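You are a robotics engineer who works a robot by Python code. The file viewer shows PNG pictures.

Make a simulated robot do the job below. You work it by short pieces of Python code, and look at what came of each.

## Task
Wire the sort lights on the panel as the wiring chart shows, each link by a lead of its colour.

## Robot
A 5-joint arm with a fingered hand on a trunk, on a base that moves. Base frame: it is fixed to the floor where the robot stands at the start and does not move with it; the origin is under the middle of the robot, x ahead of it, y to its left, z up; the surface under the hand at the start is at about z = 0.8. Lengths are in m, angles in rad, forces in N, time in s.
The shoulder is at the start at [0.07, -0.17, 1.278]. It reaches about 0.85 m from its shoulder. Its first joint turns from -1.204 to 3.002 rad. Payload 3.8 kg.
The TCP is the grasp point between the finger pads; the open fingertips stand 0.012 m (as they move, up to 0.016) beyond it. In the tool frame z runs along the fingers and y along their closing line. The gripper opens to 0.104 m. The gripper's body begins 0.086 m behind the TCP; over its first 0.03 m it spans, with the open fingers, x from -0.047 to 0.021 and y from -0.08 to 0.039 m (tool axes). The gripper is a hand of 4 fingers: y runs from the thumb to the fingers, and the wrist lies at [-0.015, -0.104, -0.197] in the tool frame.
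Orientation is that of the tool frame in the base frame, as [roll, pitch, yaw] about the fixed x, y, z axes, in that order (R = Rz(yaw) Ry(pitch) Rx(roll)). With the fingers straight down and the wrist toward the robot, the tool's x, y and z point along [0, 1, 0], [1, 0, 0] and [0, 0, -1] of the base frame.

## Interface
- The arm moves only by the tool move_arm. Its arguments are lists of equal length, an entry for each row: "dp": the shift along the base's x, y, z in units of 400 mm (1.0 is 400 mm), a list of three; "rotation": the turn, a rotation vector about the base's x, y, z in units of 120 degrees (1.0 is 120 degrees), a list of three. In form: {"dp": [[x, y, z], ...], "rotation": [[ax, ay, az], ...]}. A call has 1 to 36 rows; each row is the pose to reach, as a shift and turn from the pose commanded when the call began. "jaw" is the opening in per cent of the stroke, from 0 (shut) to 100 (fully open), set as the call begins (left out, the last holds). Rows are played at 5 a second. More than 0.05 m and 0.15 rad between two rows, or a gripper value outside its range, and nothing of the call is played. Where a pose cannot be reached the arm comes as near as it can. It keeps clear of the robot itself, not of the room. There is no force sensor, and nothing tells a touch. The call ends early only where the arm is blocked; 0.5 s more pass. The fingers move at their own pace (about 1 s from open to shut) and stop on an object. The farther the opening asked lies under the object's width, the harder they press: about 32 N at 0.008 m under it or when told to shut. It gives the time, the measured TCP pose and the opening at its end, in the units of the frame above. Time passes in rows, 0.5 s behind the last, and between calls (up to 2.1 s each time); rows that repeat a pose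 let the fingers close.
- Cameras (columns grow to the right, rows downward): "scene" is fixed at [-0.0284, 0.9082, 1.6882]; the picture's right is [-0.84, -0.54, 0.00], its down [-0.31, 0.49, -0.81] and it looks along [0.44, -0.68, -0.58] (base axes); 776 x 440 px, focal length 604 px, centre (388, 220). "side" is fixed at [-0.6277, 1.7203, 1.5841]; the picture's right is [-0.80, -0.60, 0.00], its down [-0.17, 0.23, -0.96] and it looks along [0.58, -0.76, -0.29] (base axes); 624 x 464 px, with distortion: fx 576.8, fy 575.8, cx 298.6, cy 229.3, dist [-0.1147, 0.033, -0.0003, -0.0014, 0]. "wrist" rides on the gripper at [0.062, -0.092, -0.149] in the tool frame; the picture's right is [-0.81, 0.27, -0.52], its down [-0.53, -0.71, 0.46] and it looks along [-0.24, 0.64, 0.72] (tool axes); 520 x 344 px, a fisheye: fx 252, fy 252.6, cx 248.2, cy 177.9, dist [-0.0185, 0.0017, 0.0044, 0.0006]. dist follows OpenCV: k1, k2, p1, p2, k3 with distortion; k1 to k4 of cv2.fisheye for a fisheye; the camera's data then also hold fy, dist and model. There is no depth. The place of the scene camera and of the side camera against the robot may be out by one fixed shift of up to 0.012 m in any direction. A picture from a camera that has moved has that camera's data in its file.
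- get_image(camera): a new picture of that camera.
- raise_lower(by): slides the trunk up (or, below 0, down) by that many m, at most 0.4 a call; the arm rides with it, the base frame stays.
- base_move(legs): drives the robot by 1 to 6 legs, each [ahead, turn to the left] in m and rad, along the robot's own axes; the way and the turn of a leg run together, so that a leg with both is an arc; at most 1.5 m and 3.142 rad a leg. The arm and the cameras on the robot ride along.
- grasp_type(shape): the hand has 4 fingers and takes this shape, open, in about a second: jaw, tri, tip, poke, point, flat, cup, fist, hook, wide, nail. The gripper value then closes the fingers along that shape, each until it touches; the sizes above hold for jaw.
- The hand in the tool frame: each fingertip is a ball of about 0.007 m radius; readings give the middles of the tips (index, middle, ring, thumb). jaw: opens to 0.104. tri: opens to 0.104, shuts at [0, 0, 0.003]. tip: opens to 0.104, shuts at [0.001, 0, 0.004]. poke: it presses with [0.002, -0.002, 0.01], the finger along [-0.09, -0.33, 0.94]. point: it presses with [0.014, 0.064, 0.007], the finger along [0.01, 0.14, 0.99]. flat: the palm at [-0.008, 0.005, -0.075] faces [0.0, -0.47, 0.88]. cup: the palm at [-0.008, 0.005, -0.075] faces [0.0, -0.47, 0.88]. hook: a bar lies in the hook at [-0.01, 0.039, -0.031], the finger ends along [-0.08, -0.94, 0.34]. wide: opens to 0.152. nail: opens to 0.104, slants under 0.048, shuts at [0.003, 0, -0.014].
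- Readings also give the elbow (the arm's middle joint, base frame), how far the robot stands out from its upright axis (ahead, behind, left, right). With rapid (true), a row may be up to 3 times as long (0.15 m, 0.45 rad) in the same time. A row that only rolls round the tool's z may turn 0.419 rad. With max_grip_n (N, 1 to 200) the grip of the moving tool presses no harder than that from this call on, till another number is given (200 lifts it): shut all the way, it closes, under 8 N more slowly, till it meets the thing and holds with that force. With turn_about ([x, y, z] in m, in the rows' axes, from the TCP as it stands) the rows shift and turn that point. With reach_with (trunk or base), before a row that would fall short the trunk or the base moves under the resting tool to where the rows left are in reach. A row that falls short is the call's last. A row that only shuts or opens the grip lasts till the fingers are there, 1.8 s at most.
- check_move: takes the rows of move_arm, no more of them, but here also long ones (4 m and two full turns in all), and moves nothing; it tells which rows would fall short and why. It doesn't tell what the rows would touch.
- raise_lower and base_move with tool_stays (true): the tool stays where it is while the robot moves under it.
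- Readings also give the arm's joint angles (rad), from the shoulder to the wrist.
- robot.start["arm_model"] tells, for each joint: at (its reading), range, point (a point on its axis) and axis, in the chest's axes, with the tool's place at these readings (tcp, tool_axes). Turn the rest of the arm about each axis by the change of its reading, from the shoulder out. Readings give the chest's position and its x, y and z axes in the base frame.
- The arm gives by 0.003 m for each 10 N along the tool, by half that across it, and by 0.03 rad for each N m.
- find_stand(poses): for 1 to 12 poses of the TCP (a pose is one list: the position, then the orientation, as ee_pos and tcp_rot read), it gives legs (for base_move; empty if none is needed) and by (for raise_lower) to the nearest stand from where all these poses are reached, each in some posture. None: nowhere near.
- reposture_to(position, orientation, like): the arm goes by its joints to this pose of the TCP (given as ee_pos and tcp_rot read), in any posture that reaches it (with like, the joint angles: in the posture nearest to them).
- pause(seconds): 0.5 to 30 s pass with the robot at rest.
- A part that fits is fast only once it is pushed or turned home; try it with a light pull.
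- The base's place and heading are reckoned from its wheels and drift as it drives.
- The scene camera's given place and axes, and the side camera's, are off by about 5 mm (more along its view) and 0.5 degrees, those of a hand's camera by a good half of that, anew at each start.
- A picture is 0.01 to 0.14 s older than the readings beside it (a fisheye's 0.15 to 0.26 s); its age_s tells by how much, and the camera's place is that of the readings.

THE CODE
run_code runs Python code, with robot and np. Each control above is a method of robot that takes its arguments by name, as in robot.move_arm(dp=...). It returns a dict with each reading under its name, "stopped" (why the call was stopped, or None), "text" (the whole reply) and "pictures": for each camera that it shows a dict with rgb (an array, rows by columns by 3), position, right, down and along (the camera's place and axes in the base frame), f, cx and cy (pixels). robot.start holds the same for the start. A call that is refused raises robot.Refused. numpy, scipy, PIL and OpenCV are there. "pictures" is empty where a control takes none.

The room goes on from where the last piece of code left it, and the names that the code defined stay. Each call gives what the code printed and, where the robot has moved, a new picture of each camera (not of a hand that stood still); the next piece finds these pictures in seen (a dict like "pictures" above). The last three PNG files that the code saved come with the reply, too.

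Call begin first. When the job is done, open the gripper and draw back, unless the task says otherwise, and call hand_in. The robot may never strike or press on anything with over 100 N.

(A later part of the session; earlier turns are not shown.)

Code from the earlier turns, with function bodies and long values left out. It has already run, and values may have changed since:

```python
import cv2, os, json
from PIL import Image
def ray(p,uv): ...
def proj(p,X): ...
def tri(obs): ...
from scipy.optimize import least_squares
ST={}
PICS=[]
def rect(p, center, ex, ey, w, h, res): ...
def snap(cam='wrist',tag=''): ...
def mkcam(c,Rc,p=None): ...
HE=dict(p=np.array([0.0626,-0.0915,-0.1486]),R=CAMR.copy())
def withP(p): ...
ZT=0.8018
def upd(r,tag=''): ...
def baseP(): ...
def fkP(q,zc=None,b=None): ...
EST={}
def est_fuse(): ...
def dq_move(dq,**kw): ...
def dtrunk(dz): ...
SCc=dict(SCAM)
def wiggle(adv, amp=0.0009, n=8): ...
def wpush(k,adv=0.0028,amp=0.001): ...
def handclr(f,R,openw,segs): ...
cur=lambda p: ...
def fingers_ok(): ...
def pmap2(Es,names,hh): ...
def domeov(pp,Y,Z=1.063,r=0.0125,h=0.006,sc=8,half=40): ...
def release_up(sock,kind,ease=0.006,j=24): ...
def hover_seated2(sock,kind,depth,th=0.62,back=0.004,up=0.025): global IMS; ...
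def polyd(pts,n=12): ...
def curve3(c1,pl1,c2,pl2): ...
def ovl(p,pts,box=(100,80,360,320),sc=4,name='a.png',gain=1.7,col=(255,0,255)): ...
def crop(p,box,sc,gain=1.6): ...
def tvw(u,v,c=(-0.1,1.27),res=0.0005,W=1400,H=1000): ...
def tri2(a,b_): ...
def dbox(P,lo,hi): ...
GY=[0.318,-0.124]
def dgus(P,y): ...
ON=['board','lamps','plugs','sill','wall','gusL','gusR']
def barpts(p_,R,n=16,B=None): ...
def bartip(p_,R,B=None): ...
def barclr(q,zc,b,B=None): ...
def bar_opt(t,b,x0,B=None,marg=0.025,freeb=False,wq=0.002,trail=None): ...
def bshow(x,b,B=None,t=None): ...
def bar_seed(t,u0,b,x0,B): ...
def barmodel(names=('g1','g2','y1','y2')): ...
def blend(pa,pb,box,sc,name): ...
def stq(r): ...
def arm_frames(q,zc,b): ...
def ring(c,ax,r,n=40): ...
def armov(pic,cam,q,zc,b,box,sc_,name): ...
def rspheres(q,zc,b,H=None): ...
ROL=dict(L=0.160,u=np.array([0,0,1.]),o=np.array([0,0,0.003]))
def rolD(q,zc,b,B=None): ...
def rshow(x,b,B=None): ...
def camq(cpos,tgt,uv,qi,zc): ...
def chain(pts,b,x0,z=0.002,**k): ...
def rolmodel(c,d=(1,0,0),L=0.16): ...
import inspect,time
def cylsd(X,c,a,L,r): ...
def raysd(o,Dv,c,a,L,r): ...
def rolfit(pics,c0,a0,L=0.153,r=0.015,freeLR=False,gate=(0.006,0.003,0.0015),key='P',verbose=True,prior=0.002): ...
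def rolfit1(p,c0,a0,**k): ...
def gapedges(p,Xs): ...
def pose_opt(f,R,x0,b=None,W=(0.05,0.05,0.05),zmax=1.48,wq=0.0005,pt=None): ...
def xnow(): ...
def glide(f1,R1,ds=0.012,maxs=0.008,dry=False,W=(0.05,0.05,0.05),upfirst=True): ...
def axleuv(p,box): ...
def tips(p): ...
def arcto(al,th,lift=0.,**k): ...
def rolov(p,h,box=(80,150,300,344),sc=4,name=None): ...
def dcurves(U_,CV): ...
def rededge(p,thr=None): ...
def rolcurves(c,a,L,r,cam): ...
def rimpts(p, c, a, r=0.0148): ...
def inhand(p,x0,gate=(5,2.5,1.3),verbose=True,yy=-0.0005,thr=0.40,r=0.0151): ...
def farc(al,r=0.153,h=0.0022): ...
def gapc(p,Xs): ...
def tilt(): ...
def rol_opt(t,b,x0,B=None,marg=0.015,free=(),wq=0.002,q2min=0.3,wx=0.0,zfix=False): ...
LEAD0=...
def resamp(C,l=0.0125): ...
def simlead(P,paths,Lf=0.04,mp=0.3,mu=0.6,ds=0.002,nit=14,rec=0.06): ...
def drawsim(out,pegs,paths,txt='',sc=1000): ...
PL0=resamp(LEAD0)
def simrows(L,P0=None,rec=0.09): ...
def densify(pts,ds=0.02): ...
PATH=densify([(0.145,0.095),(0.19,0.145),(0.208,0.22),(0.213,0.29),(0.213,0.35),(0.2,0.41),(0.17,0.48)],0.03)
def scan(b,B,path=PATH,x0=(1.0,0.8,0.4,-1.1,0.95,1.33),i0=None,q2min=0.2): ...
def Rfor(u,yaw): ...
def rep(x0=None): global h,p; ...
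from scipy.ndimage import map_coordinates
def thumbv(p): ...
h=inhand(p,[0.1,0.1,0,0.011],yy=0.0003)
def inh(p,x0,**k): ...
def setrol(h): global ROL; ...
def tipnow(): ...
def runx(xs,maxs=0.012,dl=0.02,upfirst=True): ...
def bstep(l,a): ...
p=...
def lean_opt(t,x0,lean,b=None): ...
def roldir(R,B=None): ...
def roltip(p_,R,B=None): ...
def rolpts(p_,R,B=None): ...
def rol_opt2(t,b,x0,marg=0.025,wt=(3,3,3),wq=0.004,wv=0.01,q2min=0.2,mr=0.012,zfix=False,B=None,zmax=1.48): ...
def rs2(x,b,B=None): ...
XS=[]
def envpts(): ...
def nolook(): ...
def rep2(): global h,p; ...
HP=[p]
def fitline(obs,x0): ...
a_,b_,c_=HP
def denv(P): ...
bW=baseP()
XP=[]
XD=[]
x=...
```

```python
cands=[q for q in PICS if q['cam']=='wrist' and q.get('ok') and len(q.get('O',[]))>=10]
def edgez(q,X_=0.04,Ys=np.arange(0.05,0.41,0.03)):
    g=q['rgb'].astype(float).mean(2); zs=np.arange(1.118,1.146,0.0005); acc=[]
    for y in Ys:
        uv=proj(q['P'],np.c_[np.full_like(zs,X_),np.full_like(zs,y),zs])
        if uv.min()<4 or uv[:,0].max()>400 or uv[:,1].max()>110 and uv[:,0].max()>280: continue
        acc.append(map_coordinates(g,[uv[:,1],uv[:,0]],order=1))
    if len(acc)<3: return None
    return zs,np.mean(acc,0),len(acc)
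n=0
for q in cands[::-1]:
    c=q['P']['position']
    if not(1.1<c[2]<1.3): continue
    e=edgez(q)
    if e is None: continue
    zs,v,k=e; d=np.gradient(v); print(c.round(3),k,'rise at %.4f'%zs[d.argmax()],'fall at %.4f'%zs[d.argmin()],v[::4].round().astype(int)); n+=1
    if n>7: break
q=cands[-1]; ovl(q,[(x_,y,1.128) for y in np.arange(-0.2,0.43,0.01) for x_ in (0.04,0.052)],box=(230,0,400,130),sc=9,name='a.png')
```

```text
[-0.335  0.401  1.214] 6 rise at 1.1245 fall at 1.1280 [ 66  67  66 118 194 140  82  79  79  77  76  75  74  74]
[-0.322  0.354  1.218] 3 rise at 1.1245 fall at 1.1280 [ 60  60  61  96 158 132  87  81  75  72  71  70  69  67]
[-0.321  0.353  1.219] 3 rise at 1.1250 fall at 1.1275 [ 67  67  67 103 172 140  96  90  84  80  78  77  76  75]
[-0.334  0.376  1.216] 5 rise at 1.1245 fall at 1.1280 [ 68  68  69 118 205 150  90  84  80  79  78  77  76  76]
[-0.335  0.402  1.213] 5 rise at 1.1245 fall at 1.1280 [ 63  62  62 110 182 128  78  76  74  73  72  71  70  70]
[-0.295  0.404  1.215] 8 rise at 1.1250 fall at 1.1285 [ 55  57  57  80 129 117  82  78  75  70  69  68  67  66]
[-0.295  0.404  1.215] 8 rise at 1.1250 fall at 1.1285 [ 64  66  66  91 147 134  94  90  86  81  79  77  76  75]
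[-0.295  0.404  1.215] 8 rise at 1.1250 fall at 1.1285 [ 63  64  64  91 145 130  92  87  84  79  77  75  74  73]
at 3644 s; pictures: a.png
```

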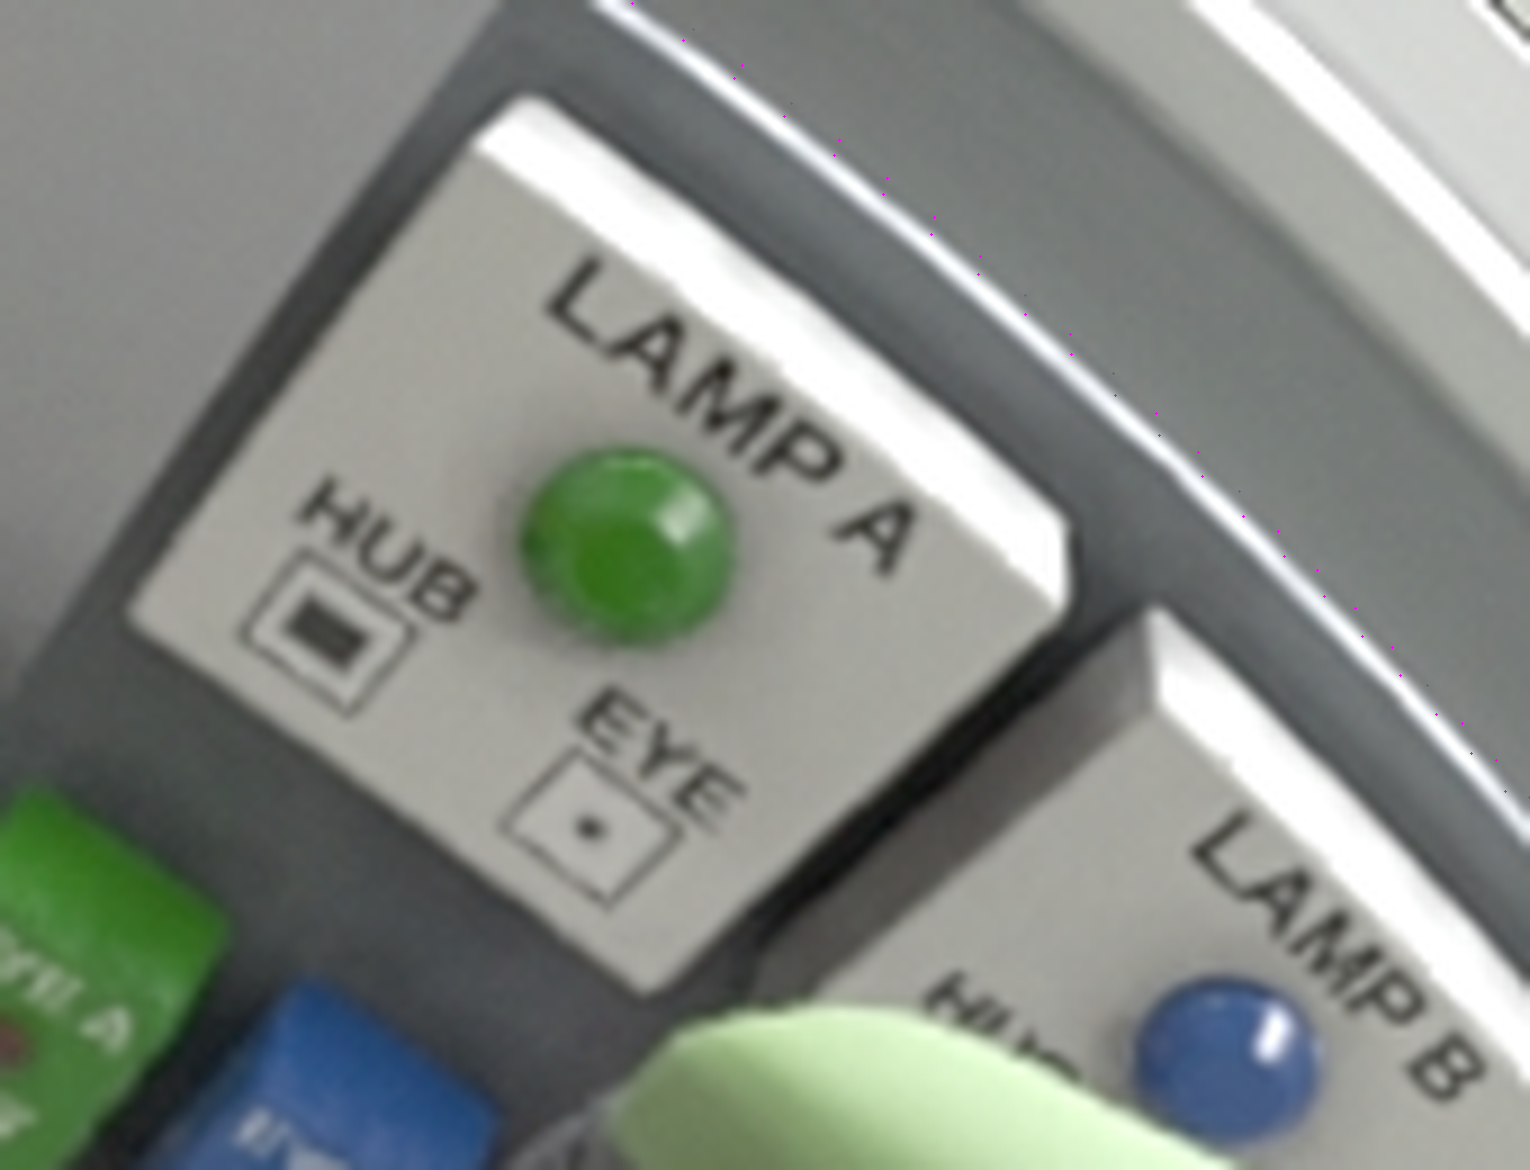

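```python
for q in cands[-6:]:
    g=q['rgb'].astype(float).mean(2); zs=np.arange(1.135,1.205,0.001); acc=[]
    for y in np.arange(-0.1,0.35,0.03):
        uv=proj(q['P'],np.c_[np.full_like(zs,0.195),np.full_like(zs,y),zs])
        if uv.min()<3 or uv[:,0].max()>420 or uv[:,1].max()>100: continue
        acc.append(map_coordinates(g,[uv[:,1],uv[:,0]],order=1))
    if len(acc)>2: v=np.mean(acc,0); d=np.gradient(v); print(q['P']['position'].round(3),len(acc),[(round(zs[k],3),round(d[k])) for k in range(1,len(d)-1) if abs(d[k])>3 and abs(d[k])>=abs(d[k-1]) and abs(d[k])>abs(d[k+1])])
def denv(P):
    return np.stack([dbox(P,[0.04,-0.6,0],[0.053,0.432,1.1255]),dbox(P,[0,-0.24,0.8],[0.04,0.42,1.112]),dbox(P,[-0.09,-0.24,0.8],[0,0.3,1.03]),dbox(P,[0.193,-0.17,1.154],[0.4,0.96,1.182]),0.254-P[:,0],dgus(P,GY[0]),dgus(P,GY[1])])
x=np.array([1.1,1.05,0.2,-1.1,0.9,1.28]); XP=[]
for t in PATH:
    x=rol_opt2(np.r_[t,ZT+0.001],bW,x,marg=0.02,wq=0.002,wv=0.008,q2min=0.15,mr=0.005,wt=(3,3,8)); XP.append(x); print(rs2(x,bW))
```

```text
[-0.295  0.404  1.215] 9 [(np.float64(1.154), 7), (np.float64(1.179), 19), (np.float64(1.188), -15)]
[-0.335  0.402  1.213] 3 [(np.float64(1.154), 7), (np.float64(1.178), 32), (np.float64(1.187), -30), (np.float64(1.192), 5)]
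[-0.334  0.376  1.216] 3 [(np.float64(1.154), 8), (np.float64(1.178), 31), (np.float64(1.188), -29), (np.float64(1.192), 5)]
[-0.335  0.401  1.214] 3 [(np.float64(1.154), 8), (np.float64(1.178), 33), (np.float64(1.187), -29), (np.float64(1.192), 5)]
q [ 1.07  1.1   0.15 -1.18  0.84] zc 1.266 tip [0.145 0.095 0.803] ax [-0.06  0.07] | fore-board 19 cam-sill 20 | rol-board 78
q [ 1.09  1.06  0.15 -1.11  0.79] zc 1.270 tip [0.165 0.117 0.803] ax [-0.03  0.06] | fore-board 18 cam-sill 20 | rol-wall 69
q [ 1.09  1.03  0.15 -1.05  0.77] zc 1.274 tip [0.184 0.139 0.803] ax [-0.    0.05] | fore-board 17 cam-sill 19 | rol-wall 54
q [ 1.03  0.98  0.15 -0.99  0.91] zc 1.304 tip [0.195 0.165 0.803] ax [0.04 0.06] | fore-board 16 cam-sill 18 | rol-wall 45
q [ 1.    0.93  0.15 -0.95  1.  ] zc 1.325 tip [0.201 0.194 0.803] ax [0.07 0.08] | fore-board 14 cam-sill 17 | rol-wall 39
q [ 0.99  0.9   0.15 -0.92  1.06] zc 1.334 tip [0.208 0.223 0.803] ax [0.09 0.11] | fore-board 13 cam-sill 16 | rol-wall 33
q [ 1.    0.87  0.15 -0.91  1.09] zc 1.341 tip [0.21  0.252 0.803] ax [0.1  0.14] | fore-board 13 cam-sill 15 | rol-wall 31
q [ 1.01  0.84  0.15 -0.9   1.12] zc 1.344 tip [0.212 0.281 0.803] ax [0.1  0.16] | fore-board 12 pip-wall 14 | rol-gusL 25
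q [ 1.02  0.81  0.15 -0.9   1.14] zc 1.344 tip [0.212 0.311 0.803] ax [0.1  0.19] | fore-board 12 pip-wall 14 | rol-gusL 7
q [ 1.04  0.78  0.15 -0.91  1.15] zc 1.341 tip [0.212 0.34  0.803] ax [0.1  0.22] | fore-board 12 pip-wall 13 | rol-gusL 9
q [ 1.07  0.76  0.15 -0.92  1.14] zc 1.337 tip [0.208 0.369 0.803] ax [0.08 0.24] | fore-board 12 pip-wall 13 | rol-gusL 28
q [ 1.1   0.73  0.15 -0.94  1.12] zc 1.330 tip [0.202 0.398 0.803] ax [0.06 0.26] | fore-board 13 pip-wall 15 | rol-wall 38
q [ 1.14  0.71  0.15 -0.97  1.08] zc 1.319 tip [0.193 0.426 0.803] ax [0.03 0.27] | fore-board 14 pip-wall 17 | rol-wall 47
q [ 1.19  0.69  0.15 -1.03  1.02] zc 1.299 tip [0.181 0.453 0.803] ax [-0.01  0.28] | fore-board 15 pip-wall 19 | rol-wall 55
q [ 1.24  0.65  0.15 -1.03  0.84] zc 1.285 tip [0.17  0.48  0.803] ax [-0.06  0.25] | fore-board 16 pip-wall 19 | rol-wall 59
at 3644 s; pictures: none, as the robot has not moved
```

```python
def mincl(x,b=None):
    D,Db,nm,p_,R=rolD(x[:5],x[5],bW if b is None else b); return D.min()
print('      ',' '.join('%3d'%(y*100) for y in PATH[:,1]))
for zc in (1.27,1.285,1.30,1.315,1.33):
    x=np.r_[XP[0][:5],zc]; o=[]
    for t in PATH:
        x=rol_opt2(np.r_[t,ZT+0.001],bW,x,marg=0.02,wq=0.002,wv=0.008,q2min=0.15,mr=0.005,wt=(3,3,8),zfix=True); o.append(mincl(x)*1000)
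    print('%.3f '%zc,' '.join('%3d'%v for v in o))
x=rol_opt2([0.145,0.095,ZT+0.001],bW,np.r_[XP[0][:5],1.30],marg=0.02,wq=0.002,wv=0.008,q2min=0.15,mr=0.005,wt=(3,3,8),zfix=True); XD=[x]; print(rs2(x,bW))
for z in np.arange(0.82,1.18,0.025):
    w=min(1,(z-0.8)/0.15); x=rol_opt2([0.145-0.022*w,0.095+0.025*w,z],bW,x,wt=(0.2,0.2,3),mr=0.025,marg=0.033,wv=0.02,wq=0.008,q2min=0.17); XD.append(x); print(rs2(x,bW))
```

```text
9  11  13  16  19  22  25  28  31  34  36  39  42  45  48
1.270   19  18  16  13   8   3   1   0  -2  -2  -2   0   9  13  15
1.285   18  18  16  15  10   6   3   0  -1  -2   0   4  10  15  15
1.300   17  17  16  16  13   8   6   3   2   1   3   8  12  15  19
1.315   15  15  14  14  15  12   9   6   5   5   8  11  14  14  19
1.330   14  14  12  12  13  13  12  10  10  10  12  12  13  13  19
q [ 0.98  1.06  0.15 -1.16  1.03] zc 1.300 tip [0.145 0.095 0.803] ax [-0.02  0.05] | fore-board 17 cam-sill 20 | rol-board 77
q [ 0.96  1.01  0.17 -1.06  0.66] zc 1.328 tip [0.14  0.102 0.82 ] ax [-0.11 -0.06] | fore-board 31 cam-sill 32 | rol-board 74
q [ 0.87  0.97  0.17 -1.01  0.75] zc 1.393 tip [0.13  0.102 0.845] ax [-0.1  -0.08] | palm-sill 30 flange-board 31 | rol-board 64
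q [ 0.77  0.93  0.17 -0.98  1.02] zc 1.458 tip [0.128 0.107 0.87 ] ax [-0.04 -0.05] | back-sill 32 flange-board 32 | rol-board 60
q [ 0.78  0.94  0.17 -1.06  1.16] zc 1.480 tip [0.119 0.105 0.895] ax [-0.03 -0.02] | cam-sill 29 thumb3-board 32 | rol-board 51
q [ 0.84  0.97  0.17 -1.19  1.35] zc 1.480 tip [0.125 0.114 0.92 ] ax [0.01 0.03] | knuckle-sill 33 thumb-board 41 | rol-board 55
q [ 0.87  0.99  0.22 -1.3   1.37] zc 1.480 tip [0.124 0.118 0.945] ax [-0.    0.04] | knuckle-sill 33 ring-board 41 | rol-board 55
q [ 0.88  1.01  0.29 -1.4   1.35] zc 1.480 tip [0.124 0.119 0.97 ] ax [-0.01  0.04] | pip-sill 33 cam-wall 52 | rol-board 56
q [ 0.89  1.02  0.36 -1.49  1.35] zc 1.480 tip [0.124 0.119 0.995] ax [-0.02  0.04] | pip-sill 33 cam-wall 48 | rol-sill 51
q [ 0.89  1.04  0.43 -1.57  1.34] zc 1.480 tip [0.124 0.119 1.02 ] ax [-0.02  0.03] | dip-sill 41 cam-wall 45 | rol-sill 51
q [ 0.89  1.06  0.51 -1.65  1.33] zc 1.480 tip [0.124 0.119 1.045] ax [-0.02  0.03] | cam-wall 45 ftip-sill 48 | rol-sill 51
q [ 0.9   1.08  0.58 -1.73  1.32] zc 1.480 tip [0.124 0.12  1.07 ] ax [-0.01  0.03] | cam-wall 46 ftip-sill 59 | rol-sill 52
q [ 0.9   1.1   0.65 -1.79  1.3 ] zc 1.480 tip [0.124 0.12  1.095] ax [-0.01  0.02] | cam-wall 48 ftip-sill 77 | rol-sill 53
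q [ 0.91  1.12  0.71 -1.85  1.28] zc 1.480 tip [0.123 0.12  1.12 ] ax [-0.    0.02] | cam-wall 52 ftip-sill 98 | rol-sill 54
q [ 0.92  1.14  0.78 -1.89  1.24] zc 1.480 tip [0.123 0.12  1.145] ax [0.01 0.02] | cam-wall 58 ftip-sill 121 | rol-sill 55
q [ 0.94  1.16  0.84 -1.93  1.19] zc 1.480 tip [0.123 0.12  1.17 ] ax [0.02 0.02] | cam-wall 65 ftip-sill 144 | rol-sill 56
at 3644 s; pictures: none, as the robot has not moved
```

```python
dtrunk(1.48-ST['cp'][2])
DOWN=XD[::-1]
def chkx(x): 
    e=ST['q']-x[:5]
    if np.abs(e).max()>0.03: print('  joint dev',e.round(3))
runx(DOWN[:6],dl=0.012); rep2(); chkx(DOWN[5]); runx(DOWN[6:9],dl=0.01); rep2(); chkx(DOWN[8]); runx(DOWN[9:11],dl=0.01); rep2(); chkx(DOWN[10])
ovl(p,np.vstack([envpts(),np.c_[LEAD0,np.full(len(LEAD0),ZT+0.004)]]),box=(0,0,400,344),sc=3,name='a.png')
```

```text
w 0.0224 tilt [ 0.1 -0.7] q [ 0.89  1.06  0.51 -1.66  1.34] zc 1.478 tip [0.123 0.12  1.043] ax [-0.02  0.03] | cam-wall 45 ftip-sill 48 | rol-sill 52
  inhand pitch 0.061 side -0.006 across -0.1 top 10.3 r 15.2 | n 115 med 0.22 | tip tool [ 0.0093 -0.0021  0.1584] world [0.1194 0.1259 1.0403] axis [-0.043  0.071 -0.997]
w 0.0232 tilt [ 0.1 -0.7] q [ 0.88  1.    0.29 -1.4   1.35] zc 1.478 tip [0.124 0.119 0.968] ax [-0.01  0.04] | pip-sill 33 ring-board 52 | rol-board 56
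  inhand pitch 0.042 side 0.004 across -0.7 top 10.0 r 15.3 | n 114 med 0.13 | tip tool [ 0.0059 -0.0006  0.1589] world [0.1179 0.1228 0.9653] axis [-0.051  0.068 -0.996]
w 0.0234 tilt [ 0.3 -0.8] q [ 0.84  0.97  0.17 -1.19  1.35] zc 1.478 tip [0.126 0.115 0.919] ax [0.01 0.03] | knuckle-sill 32 thumb-board 41 | rol-board 56
  inhand pitch 0.053 side 0.005 across -0.5 top 10.6 r 15.0 | n 112 med 0.15 | tip tool [ 0.0077 -0.0004  0.1582] world [0.1219 0.1178 0.9156] axis [-0.018  0.056 -0.998]
at 3655 s; pictures: scene, wrist, side, a.png
```

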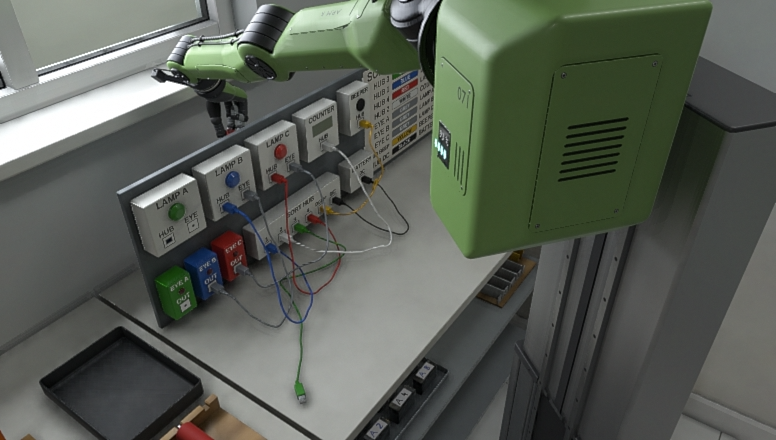

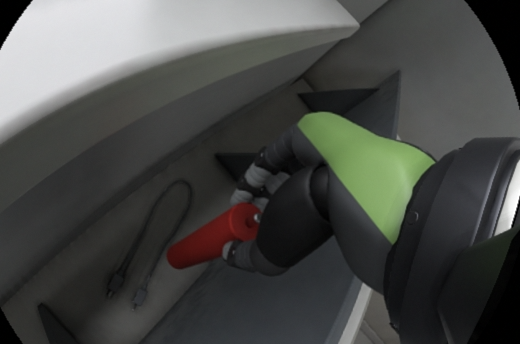

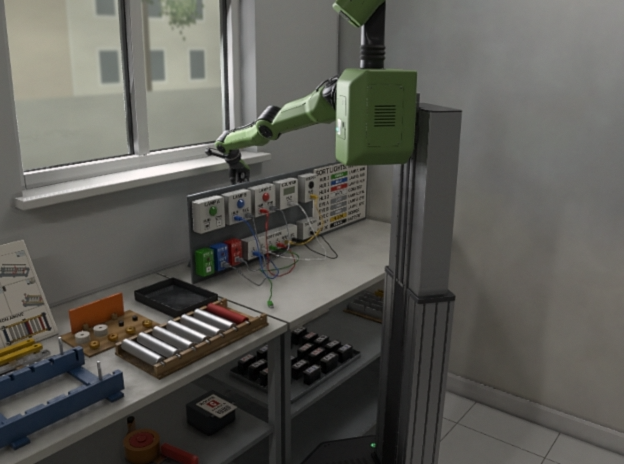

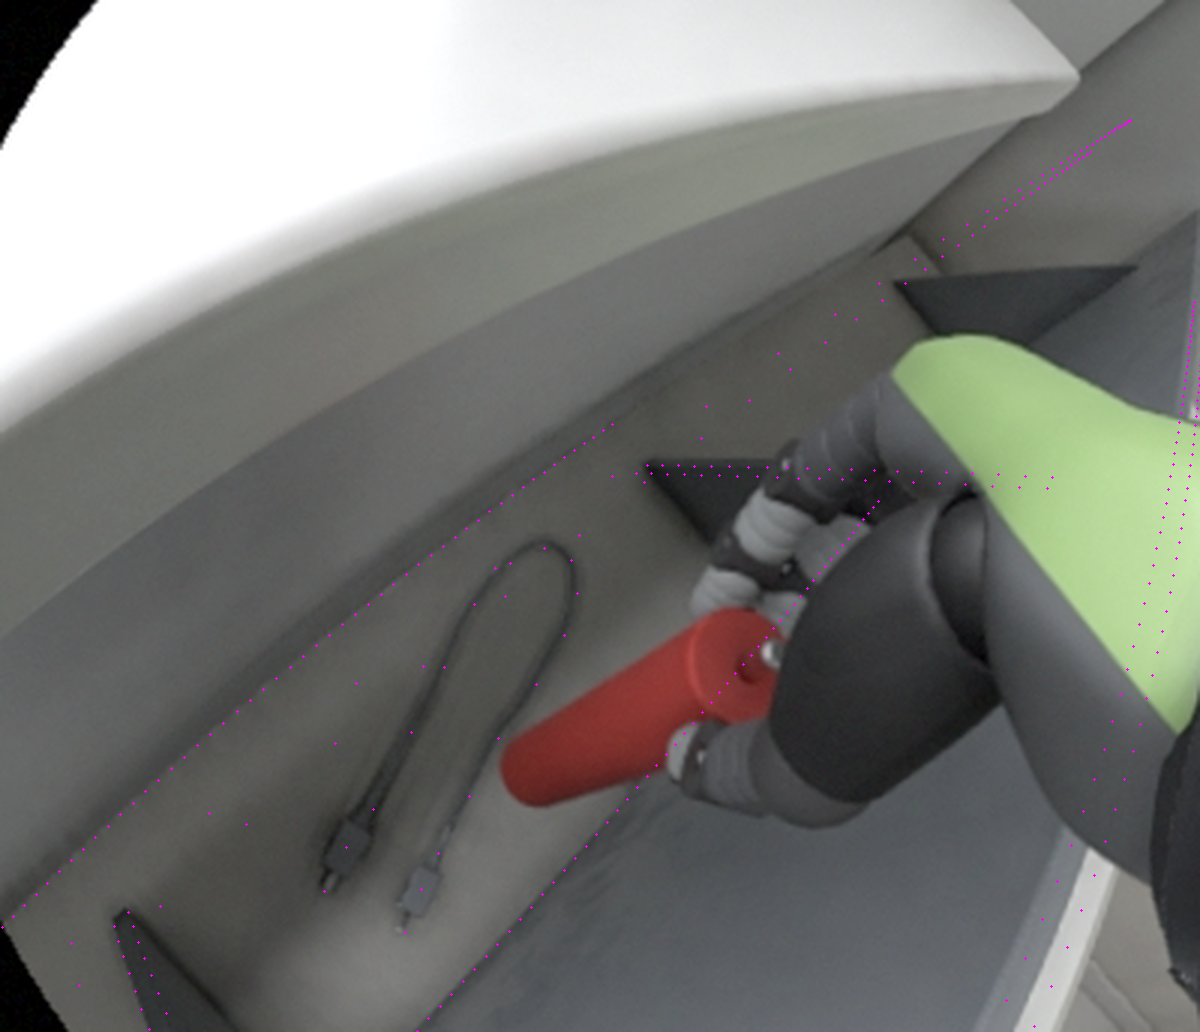

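```python
def envpts():
    P=[]
    for y in np.arange(-0.3,0.43,0.01): P+=[(0.04,y,1.125),(0.052,y,1.125),(0.052,y,ZT)]
    for y in np.arange(-0.16,0.7,0.01): P+=[(0.195,y,1.178),(0.195,y,1.154),(0.239,y,ZT)]
    for gy in GY:
        for t in np.linspace(0,1,20):
            for s_ in (-0.006,0.006): P.append((0.2-0.148*t,gy+s_,ZT+0.245*t))
    return np.array(P)
def fitrol(h,p):
    g=-p['tR'][2]; a=h['a']; k=ROL['k']; ROL['p0']=(a[0]-k*g[0])/(1-k); ROL['s0']=(a[1]-0.03*g[1])/0.97
    ROL['L']=0.1555; ROL['o']=h['tip']+0.0005*a-0.1555*a
fitrol(h,p); print(ROL)
KW=dict(marg=0.02,wq=0.002,wv=0.008,q2min=0.15,mr=0.005,wt=(3,3,8))
x=rol_opt2([0.151,0.092,ZT+0.001],bW,np.r_[XP[0][:5],1.33],zfix=True,**KW); XD=[x]; print(rs2(x,bW))
x=rol_opt2([0.151,0.092,0.822],bW,x,zfix=True,**dict(KW,marg=0.026,wq=0.01)); XD.append(x); print(rs2(x,bW))
for z in (0.845,0.87,0.895):
    w=min(1,(z-0.82)/0.12); x=rol_opt2([0.151-0.028*w,0.092+0.025*w,z],bW,x,wt=(0.2,0.2,3),mr=0.025,marg=0.033,wv=0.02,wq=0.008,q2min=0.17); XD.append(x); print(rs2(x,bW))
seq=[xnow()]+XD[:0:-1]
print('min along',[round(min(mincl(a+(b-a)*t) for t in np.linspace(0,1,8))*1000) for a,b in zip(seq[:-1],seq[1:])])
for x in seq[1:]:
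    runx([x],maxs=0.011); rep2(); chkx(x)
    if abs(tilt()[0]-0.0002)>0.0006 or abs(tilt()[1]+0.0007)>0.0006: print('TOUCH?'); break
ovl(p,np.vstack([envpts(),np.c_[LEAD0,np.full(len(LEAD0),ZT+0.004)]]),box=(0,0,400,344),sc=3,name='a.png')
```

```text
{'L': 0.1555, 'u': array([0.0873, 0.0497, 0.9949]), 'o': array([-0.0005, -0.0012,  0.0035]), 'p0': np.float64(0.05327463299958932), 's0': np.float64(0.003111416749201601), 'k': 0.22}
q [ 0.9   1.03  0.15 -1.07  1.13] zc 1.330 tip [0.151 0.092 0.803] ax [-0.    0.03] | fore-board 15 cam-sill 22 | rol-board 82
q [ 0.85  1.01  0.3  -1.12  0.84] zc 1.330 tip [0.151 0.092 0.822] ax [-0.07 -0.07] | cam-sill 26 fore-board 26 | rol-wall 76
q [ 0.74  0.96  0.35 -1.11  0.84] zc 1.388 tip [0.133 0.097 0.845] ax [-0.1  -0.13] | palm-sill 29 flange-board 30 | rol-board 67
q [ 0.75  0.93  0.17 -0.96  1.09] zc 1.465 tip [0.129 0.104 0.87 ] ax [-0.04 -0.04] | flange-board 31 back-sill 32 | rol-board 62
q [ 0.77  0.95  0.17 -1.06  1.21] zc 1.480 tip [0.118 0.1   0.895] ax [-0.04 -0.01] | cam-sill 29 thumb3-board 33 | rol-board 51
min along [29, 28, 29, 26]
w 0.0234 tilt [ 0.1 -0.7] q [ 0.77  0.95  0.18 -1.07  1.21] zc 1.478 tip [0.118 0.1   0.894] ax [-0.04 -0.01] | cam-sill 28 thumb3-board 33 | rol-board 51
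  inhand pitch 0.062 side 0.008 across -0.1 top 10.3 r 15.0 | n 114 med 0.17 | tip tool [0.0096 0.0001 0.1584] world [0.1191 0.0991 0.8934] axis [-0.041 -0.012 -0.999]
w 0.0234 tilt [ 0.2 -0.8] q [ 0.75  0.93  0.16 -0.95  1.09] zc 1.466 tip [0.13  0.102 0.872] ax [-0.04 -0.04] | back-sill 30 flange-board 33 | rol-board 62
  inhand pitch 0.064 side 0.004 across -0.2 top 10.6 r 14.9 | n 114 med 0.17 | tip tool [ 0.0097 -0.0006  0.1581] world [0.1299 0.1024 0.8708] axis [-0.039 -0.04  -0.998]
w 0.0232 tilt [ 0.2 -0.6] q [ 0.75  0.96  0.34 -1.11  0.83] zc 1.387 tip [0.134 0.097 0.844] ax [-0.1  -0.12] | palm-sill 29 flange-board 31 | rol-board 68
  inhand pitch 0.094 side 0.001 across -0.0 top 11.3 r 14.6 | n 106 med 0.20 | tip tool [ 0.0144 -0.0011  0.157 ] world [0.1337 0.0975 0.8449] axis [-0.106 -0.124 -0.987]
w 0.0232 tilt [ 0.2 -0.6] q [ 0.84  1.01  0.31 -1.12  0.84] zc 1.331 tip [0.151 0.091 0.822] ax [-0.07 -0.08] | fore-board 25 cam-sill 27 | rol-wall 76
  inhand pitch 0.084 side 0.000 across -0.1 top 10.6 r 14.6 | n 113 med 0.15 | tip tool [ 0.0129 -0.0012  0.1579] world [0.1509 0.0922 0.8222] axis [-0.075 -0.074 -0.994]
at 3682 s; pictures: scene, wrist, side, a.png
```

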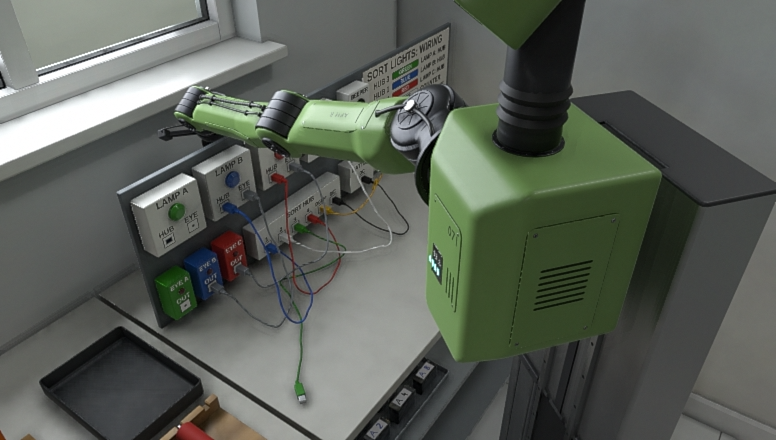

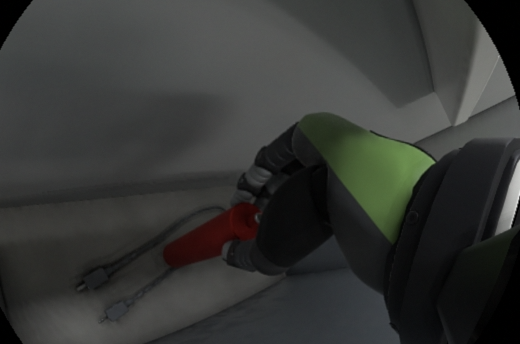

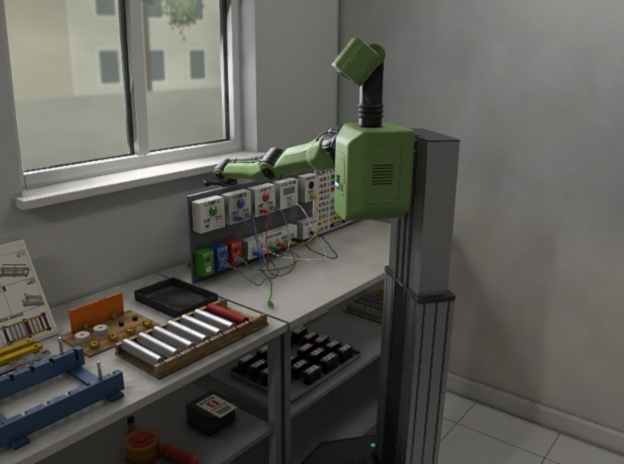

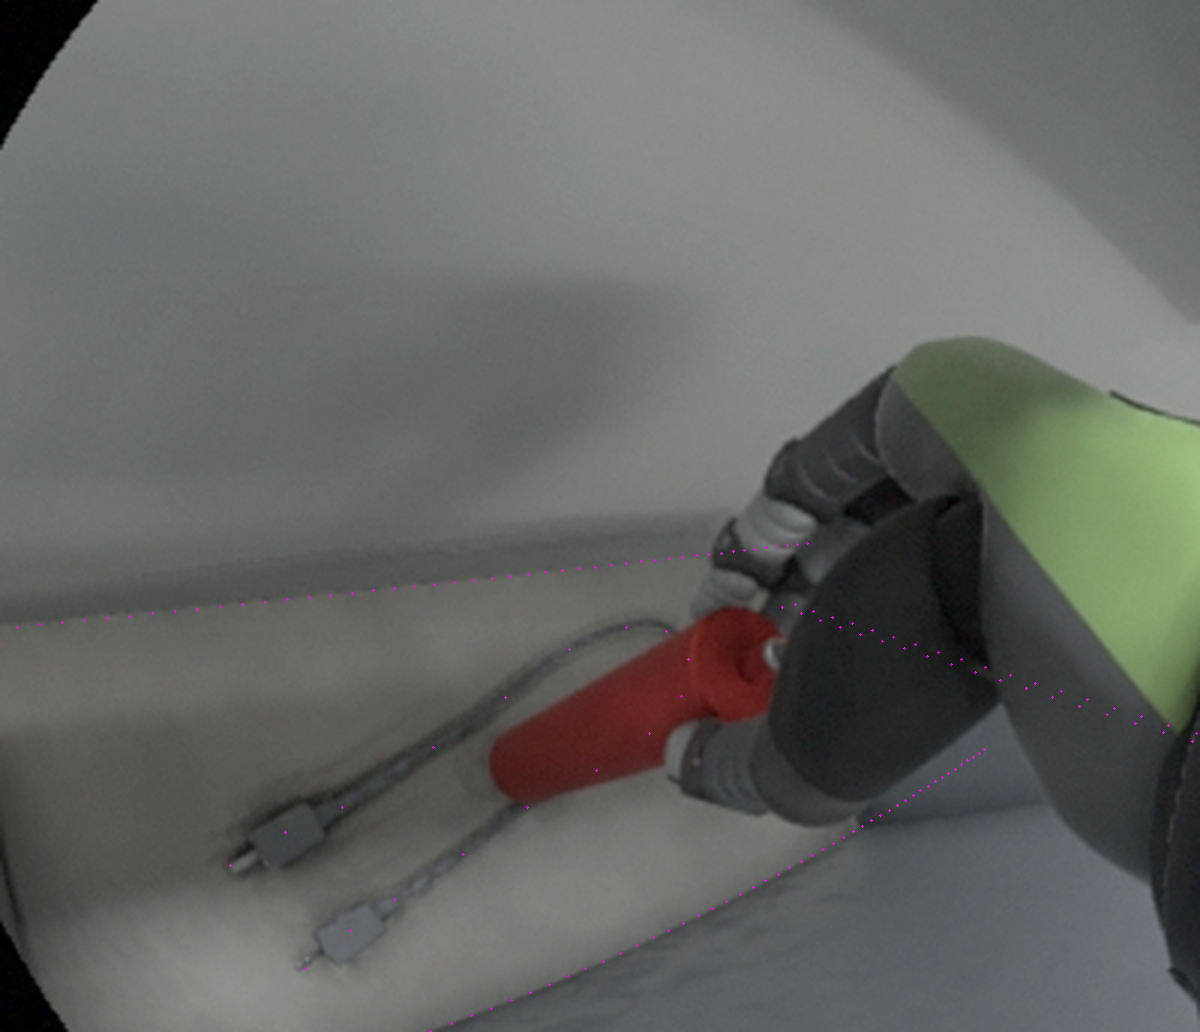

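```python
def tipto(t,**k):
    x=rol_opt2(t,bW,xnow(),zfix=True,**dict(KW,**k)); 
    if mincl(x)<0.006: raise Exception('too near '+rs2(x,bW))
    dq_move(x[:5]-ST['q']); return x
def topv(p,c=(0.15,0.2),w=0.5,hh=0.22,res=0.0005,z=ZT+0.004,gain=None,marks=()):
    im=rect(withP(p),[c[0],c[1],z],[0,-1,0],[-1,0,0],w,hh,res).astype(float); m=np.median(im[im.sum(2)>30]); im=np.ascontiguousarray(np.clip((im-0.25*m)*170/(0.75*m),0,255).astype(np.uint8))
    px=lambda X:(int(im.shape[1]/2-(X[1]-c[1])/res),int(im.shape[0]/2-(X[0]-c[0])/res))
    for y in np.arange(np.ceil((c[1]-w/2)*20)/20,c[1]+w/2,0.05): cv2.putText(im,'%.2f'%y,(px((0,y))[0]-15,12),0,0.4,(255,255,0),1); cv2.line(im,(px((0,y))[0],14),(px((0,y))[0],22),(255,255,0),1)
    for x_ in (0.05,0.1,0.15,0.2,0.239): cv2.putText(im,'-%.2f'%x_,(0,px((x_,0))[1]+4),0,0.4,(255,255,0),1)
    for X in marks: cv2.circle(im,px(X),int(0.004/res),(0,255,255),1)
    return im
tipto([0.151,0.092,0.812]); rep2(); tipto([0.151,0.092,0.8055]); rep2(); t0=tilt().copy()
for i in range(6):
    dtrunk(-0.0012); rep2()
    if np.linalg.norm(tilt()[:2]-t0[:2])>0.00035: print('touch'); break
Image.fromarray(topv(p,marks=[h['tw']])).save('a.png')
```

```text
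w 0.0232 tilt [ 0.1 -0.7] q [ 0.88  1.02  0.22 -1.09  1.  ] zc 1.331 tip [0.151 0.092 0.812] ax [-0.03 -0.01] | fore-board 20 cam-sill 21 | rol-wall 82
  inhand pitch 0.065 side 0.001 across -0.1 top 10.6 r 14.5 | n 110 med 0.20 | tip tool [ 0.0099 -0.0011  0.1581] world [0.1517 0.093  0.8119] axis [-0.033 -0.005 -0.999]
w 0.0232 tilt [ 0.1 -0.7] q [ 0.91  1.03  0.15 -1.07  1.1 ] zc 1.331 tip [0.151 0.091 0.806] ax [-0.01  0.03] | fore-board 18 cam-sill 20 | rol-board 82
  inhand pitch 0.063 side -0.000 across -0.1 top 10.6 r 14.5 | n 113 med 0.24 | tip tool [ 0.0097 -0.0012  0.1581] world [0.1532 0.0937 0.8057] axis [ 0.005  0.043 -0.999]
w 0.0232 tilt [ 0.1 -0.7] q [ 0.9   1.03  0.15 -1.06  1.1 ] zc 1.331 tip [0.151 0.092 0.804] ax [-0.    0.03] | fore-board 16 cam-sill 21 | rol-board 83
  inhand pitch 0.057 side -0.001 across 0.0 top 10.7 r 14.5 | n 114 med 0.22 | tip tool [ 0.0089 -0.0013  0.1581] world [0.1524 0.0933 0.8046] axis [-0.001  0.04  -0.999]
w 0.0232 tilt [ 0.1 -0.7] q [ 0.91  1.03  0.15 -1.08  1.1 ] zc 1.325 tip [0.151 0.092 0.802] ax [-0.01  0.03] | fore-board 14 cam-sill 22 | rol-board 83
  inhand pitch 0.059 side -0.001 across 0.0 top 10.8 r 14.4 | n 112 med 0.23 | tip tool [ 0.0091 -0.0013  0.1579] world [0.1525 0.0936 0.8035] axis [-0.     0.042 -0.999]
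w 0.0230 tilt [ 0.  -0.4] q [ 0.91  1.03  0.15 -1.08  1.1 ] zc 1.326 tip [0.151 0.092 0.802] ax [-0.01  0.03] | fore-board 14 cam-sill 23 | rol-board 83
  inhand pitch 0.058 side 0.003 across -0.2 top 10.7 r 14.5 | n 111 med 0.22 | tip tool [ 0.0088 -0.0007  0.1581] world [0.1523 0.0931 0.8023] axis [ 0.     0.038 -0.999]
touch
at 3688 s; pictures: scene, wrist, side, a.png
```

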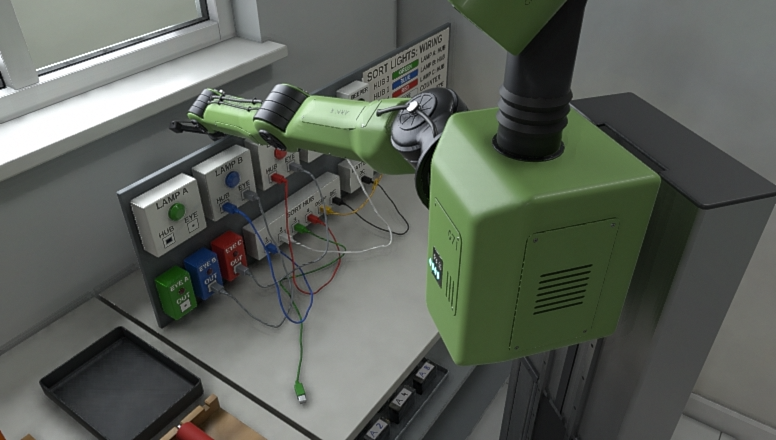

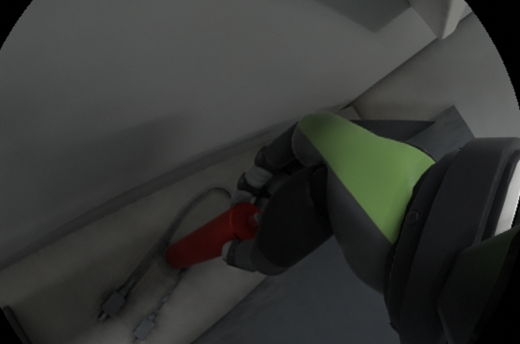

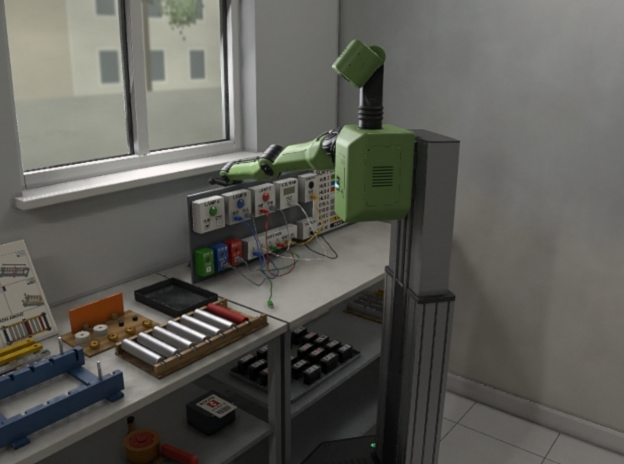

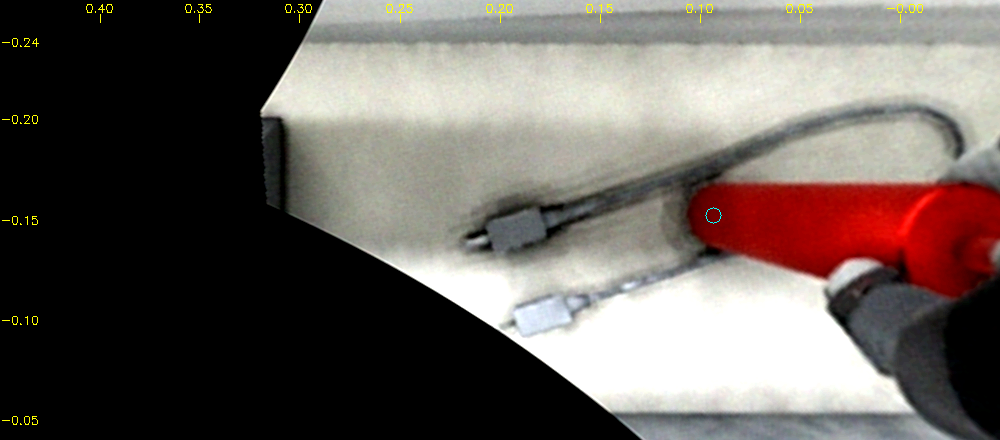

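```python
def tipest(): return roltip(EST['tp'],EST['tR'])
ZTOUCH=0.8022
def stroke(t,clr=0.0013,**k):
    x0=xnow(); tf=roltip(*fkP(x0[:5],x0[5])); te=tipest(); lean=np.linalg.norm((EST['tR']@roldir(EST['tR']))[:2])
    tg=np.r_[t[:2],ZTOUCH+clr+0.003*lean] if len(t)==2 else np.array(t)
    x=rol_opt2(tf+tg-te,bW,x0,zfix=True,**dict(KW,wq=0.004,**k))
    if mincl(x)<0.005: raise Exception('too near '+rs2(x,bW))
    dq_move(x[:5]-ST['q'],n=max(2,int(np.linalg.norm(tg-te)/0.004)+1))
    global p,h
    p=nolook(); h=inhand(p,h['x'],yy=-0.0012,verbose=False); D,Db,nm,_,_=rolD(ST['q'],ST['cp'][2],bW); i,j=np.unravel_index(D.argmin(),D.shape)
    print('tip',tipest().round(4),'seen',h['tw'].round(4),'ax',h['aw'][:2].round(2),'pitch %.3f side %.3f top %.1f'%(h['x'][0],h['x'][1],h['x'][3]*1e3),'w %.4f'%ST['r']['grip_width'],'tilt',(tilt()[:2]*1000).round(1),'zc %.3f q2 %.2f'%(ST['cp'][2],ST['q'][2]),'%s-%s %.0f'%(nm[i],ON[j],D.min()*1000))
    return p
dtrunk(0.002); p=nolook(); print(tipest(),tilt())
ims=[]
for t in densify([(0.152,0.093),(0.19,0.142)],0.016)[1:]:
    stroke(t); ims.append(topv(p,c=(0.16,0.17),w=0.42,hh=0.2,marks=[h['tw']]))
Image.fromarray(np.vstack([np.hstack(ims[:2]),np.hstack(ims[2:4])])).save('a.png')
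```

```text
[0.1511 0.0923 0.8034] [ 0.0001 -0.0007  1.    ]
tip [0.1617 0.1043 0.8032] seen [0.1632 0.1051 0.8035] ax [0.02 0.05] pitch 0.053 side 0.004 top 10.3 w 0.0230 tilt [ 0.2 -0.8] zc 1.324 q2 0.15 elbow-wall 14
tip [0.1715 0.1169 0.8039] seen [0.1725 0.1179 0.8045] ax [0.02 0.05] pitch 0.049 side 0.002 top 10.6 w 0.0230 tilt [ 0.2 -0.6] zc 1.327 q2 0.13 elbow-wall 17
tip [0.1804 0.1287 0.8042] seen [0.181  0.1302 0.8044] ax [0.03 0.05] pitch 0.050 side -0.002 top 10.2 w 0.0230 tilt [ 0.2 -0.7] zc 1.331 q2 0.15 elbow-wall 15
tip [0.1901 0.1415 0.804 ] seen [0.1886 0.1421 0.8048] ax [0.03 0.05] pitch 0.026 side -0.006 top 10.9 w 0.0231 tilt [ 0.2 -0.7] zc 1.325 q2 0.17 elbow-wall 15
at 3697 s; pictures: scene, wrist, side, a.png
```

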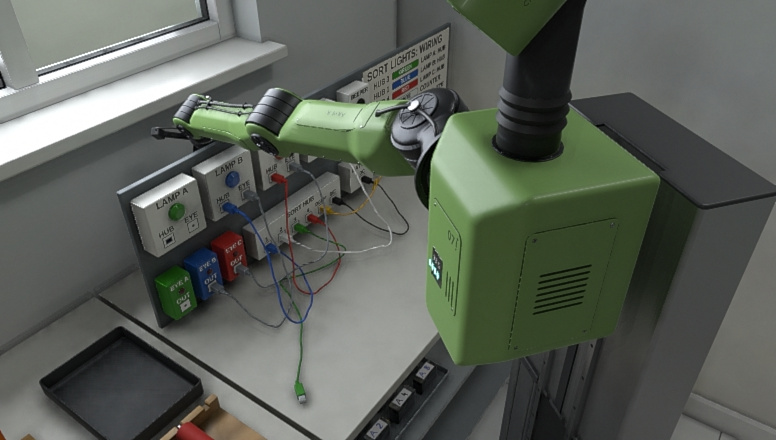

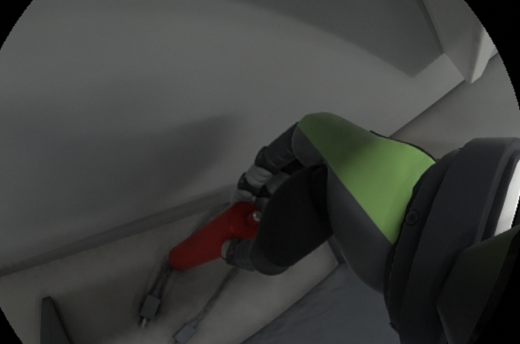

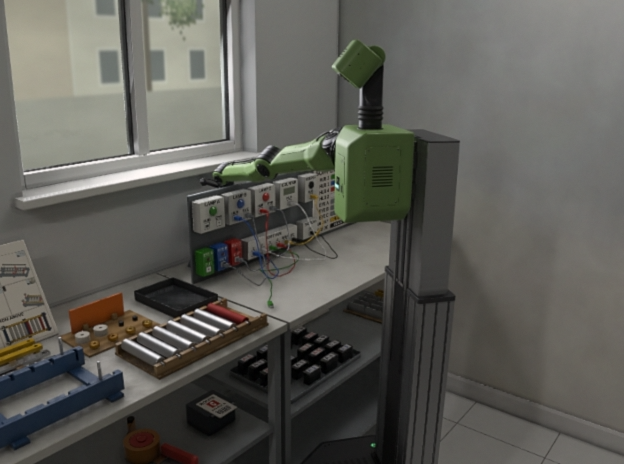

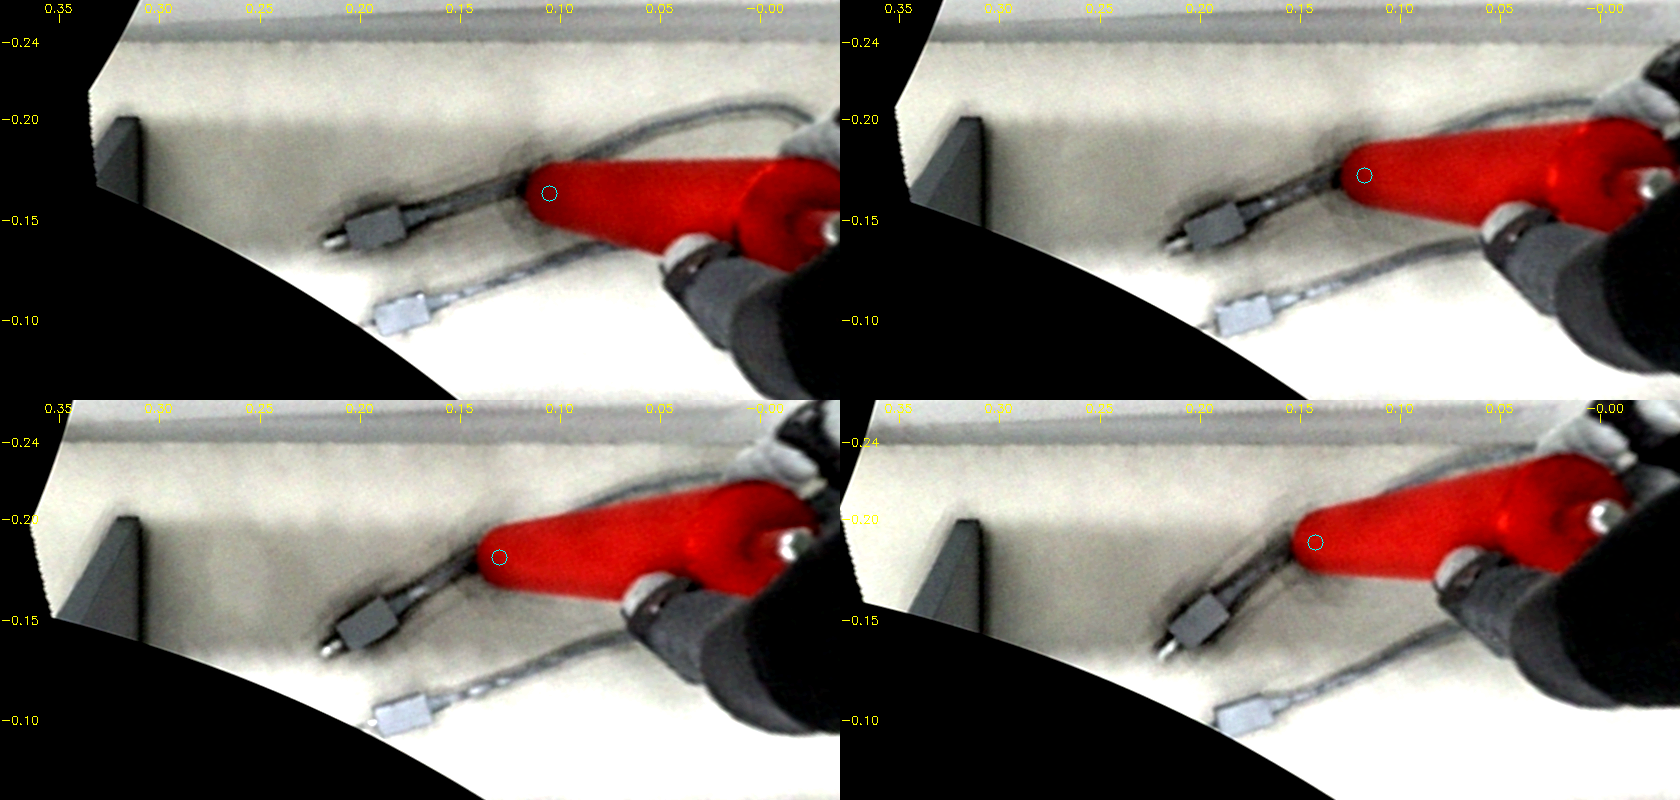

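```python
src=inspect.getsource(simlead)
src=src.replace("def simlead(P,paths,Lf=0.04,","def simlead(P,paths,Lp=0.,Lf=0.04,")
src=src.replace("V=np.zeros_like(P)\n","V=np.zeros_like(P)\n")
src=src.replace("P0=P.copy(); g=G_[k];","P0=P.copy(); u0=np.diff(P0,axis=0); th0=np.arctan2(u0[:-1,0]*u0[1:,1]-u0[:-1,1]*u0[1:,0],(u0[:-1]*u0[1:]).sum(1)); g=G_[k];")
src=src.replace("                def row(items","                wp=np.sqrt(Lp**2/2/(np.abs(th-th0)+(3e-3 if it<3 else 3e-4))); J.append(wp[:,None]*(Ja[1:]-Ja[:-1]).reshape(N-2,-1)); r.append(wp*(th-th0))\n                def row(items")
src=src.replace("                J=np.vstack(J);","                for a in np.where(P[:,0]>0.254-rn)[0]: row([(a,np.array([1.,0]))],P[a,0]-0.254+rn[a],kc)\n                J=np.vstack(J);")
src=src.replace("kb[[0,1,2,-1,-2,-3]]*=200","kb[[0,1,2,-1,-2,-3]]=3.")
exec(src)
st1=[[(0.1524,0.0933),(0.1886,0.1421)]]
base_=topv(p,c=(0.15,0.13),w=0.32,hh=0.22); ims=[]
PARS=[(0,0.06,0.5),(0,0.08,1.0),(0.05,0.04,0.5),(0.07,0.04,0.5),(0.07,0.04,1.2),(0.10,0.04,1.2),(0.07,0.06,1.2),(0.13,0.05,2.0),(0.05,0.05,0.25)]
for Lp,Lf,mp in PARS:
    out,pegs=simlead(PL0,st1,Lp=Lp,Lf=Lf,mp=mp,mu=0.7); im=base_.copy(); P=out[-1]
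    cv2.polylines(im,[np.c_[im.shape[1]/2-(P[:,1]-0.13)/0.0005,im.shape[0]/2-(P[:,0]-0.15)/0.0005].astype(np.int32)],False,(0,200,0),1,cv2.LINE_AA); cv2.putText(im,'Lp%.2f Lf%.2f mp%.1f'%(Lp,Lf,mp),(200,430),0,0.6,(0,0,255),2); ims.append(im)
Image.fromarray(np.vstack([np.hstack(ims[i:i+3]) for i in (0,3,6)])).save('a.png')
```

```text
at 3697 s; pictures: a.png
```

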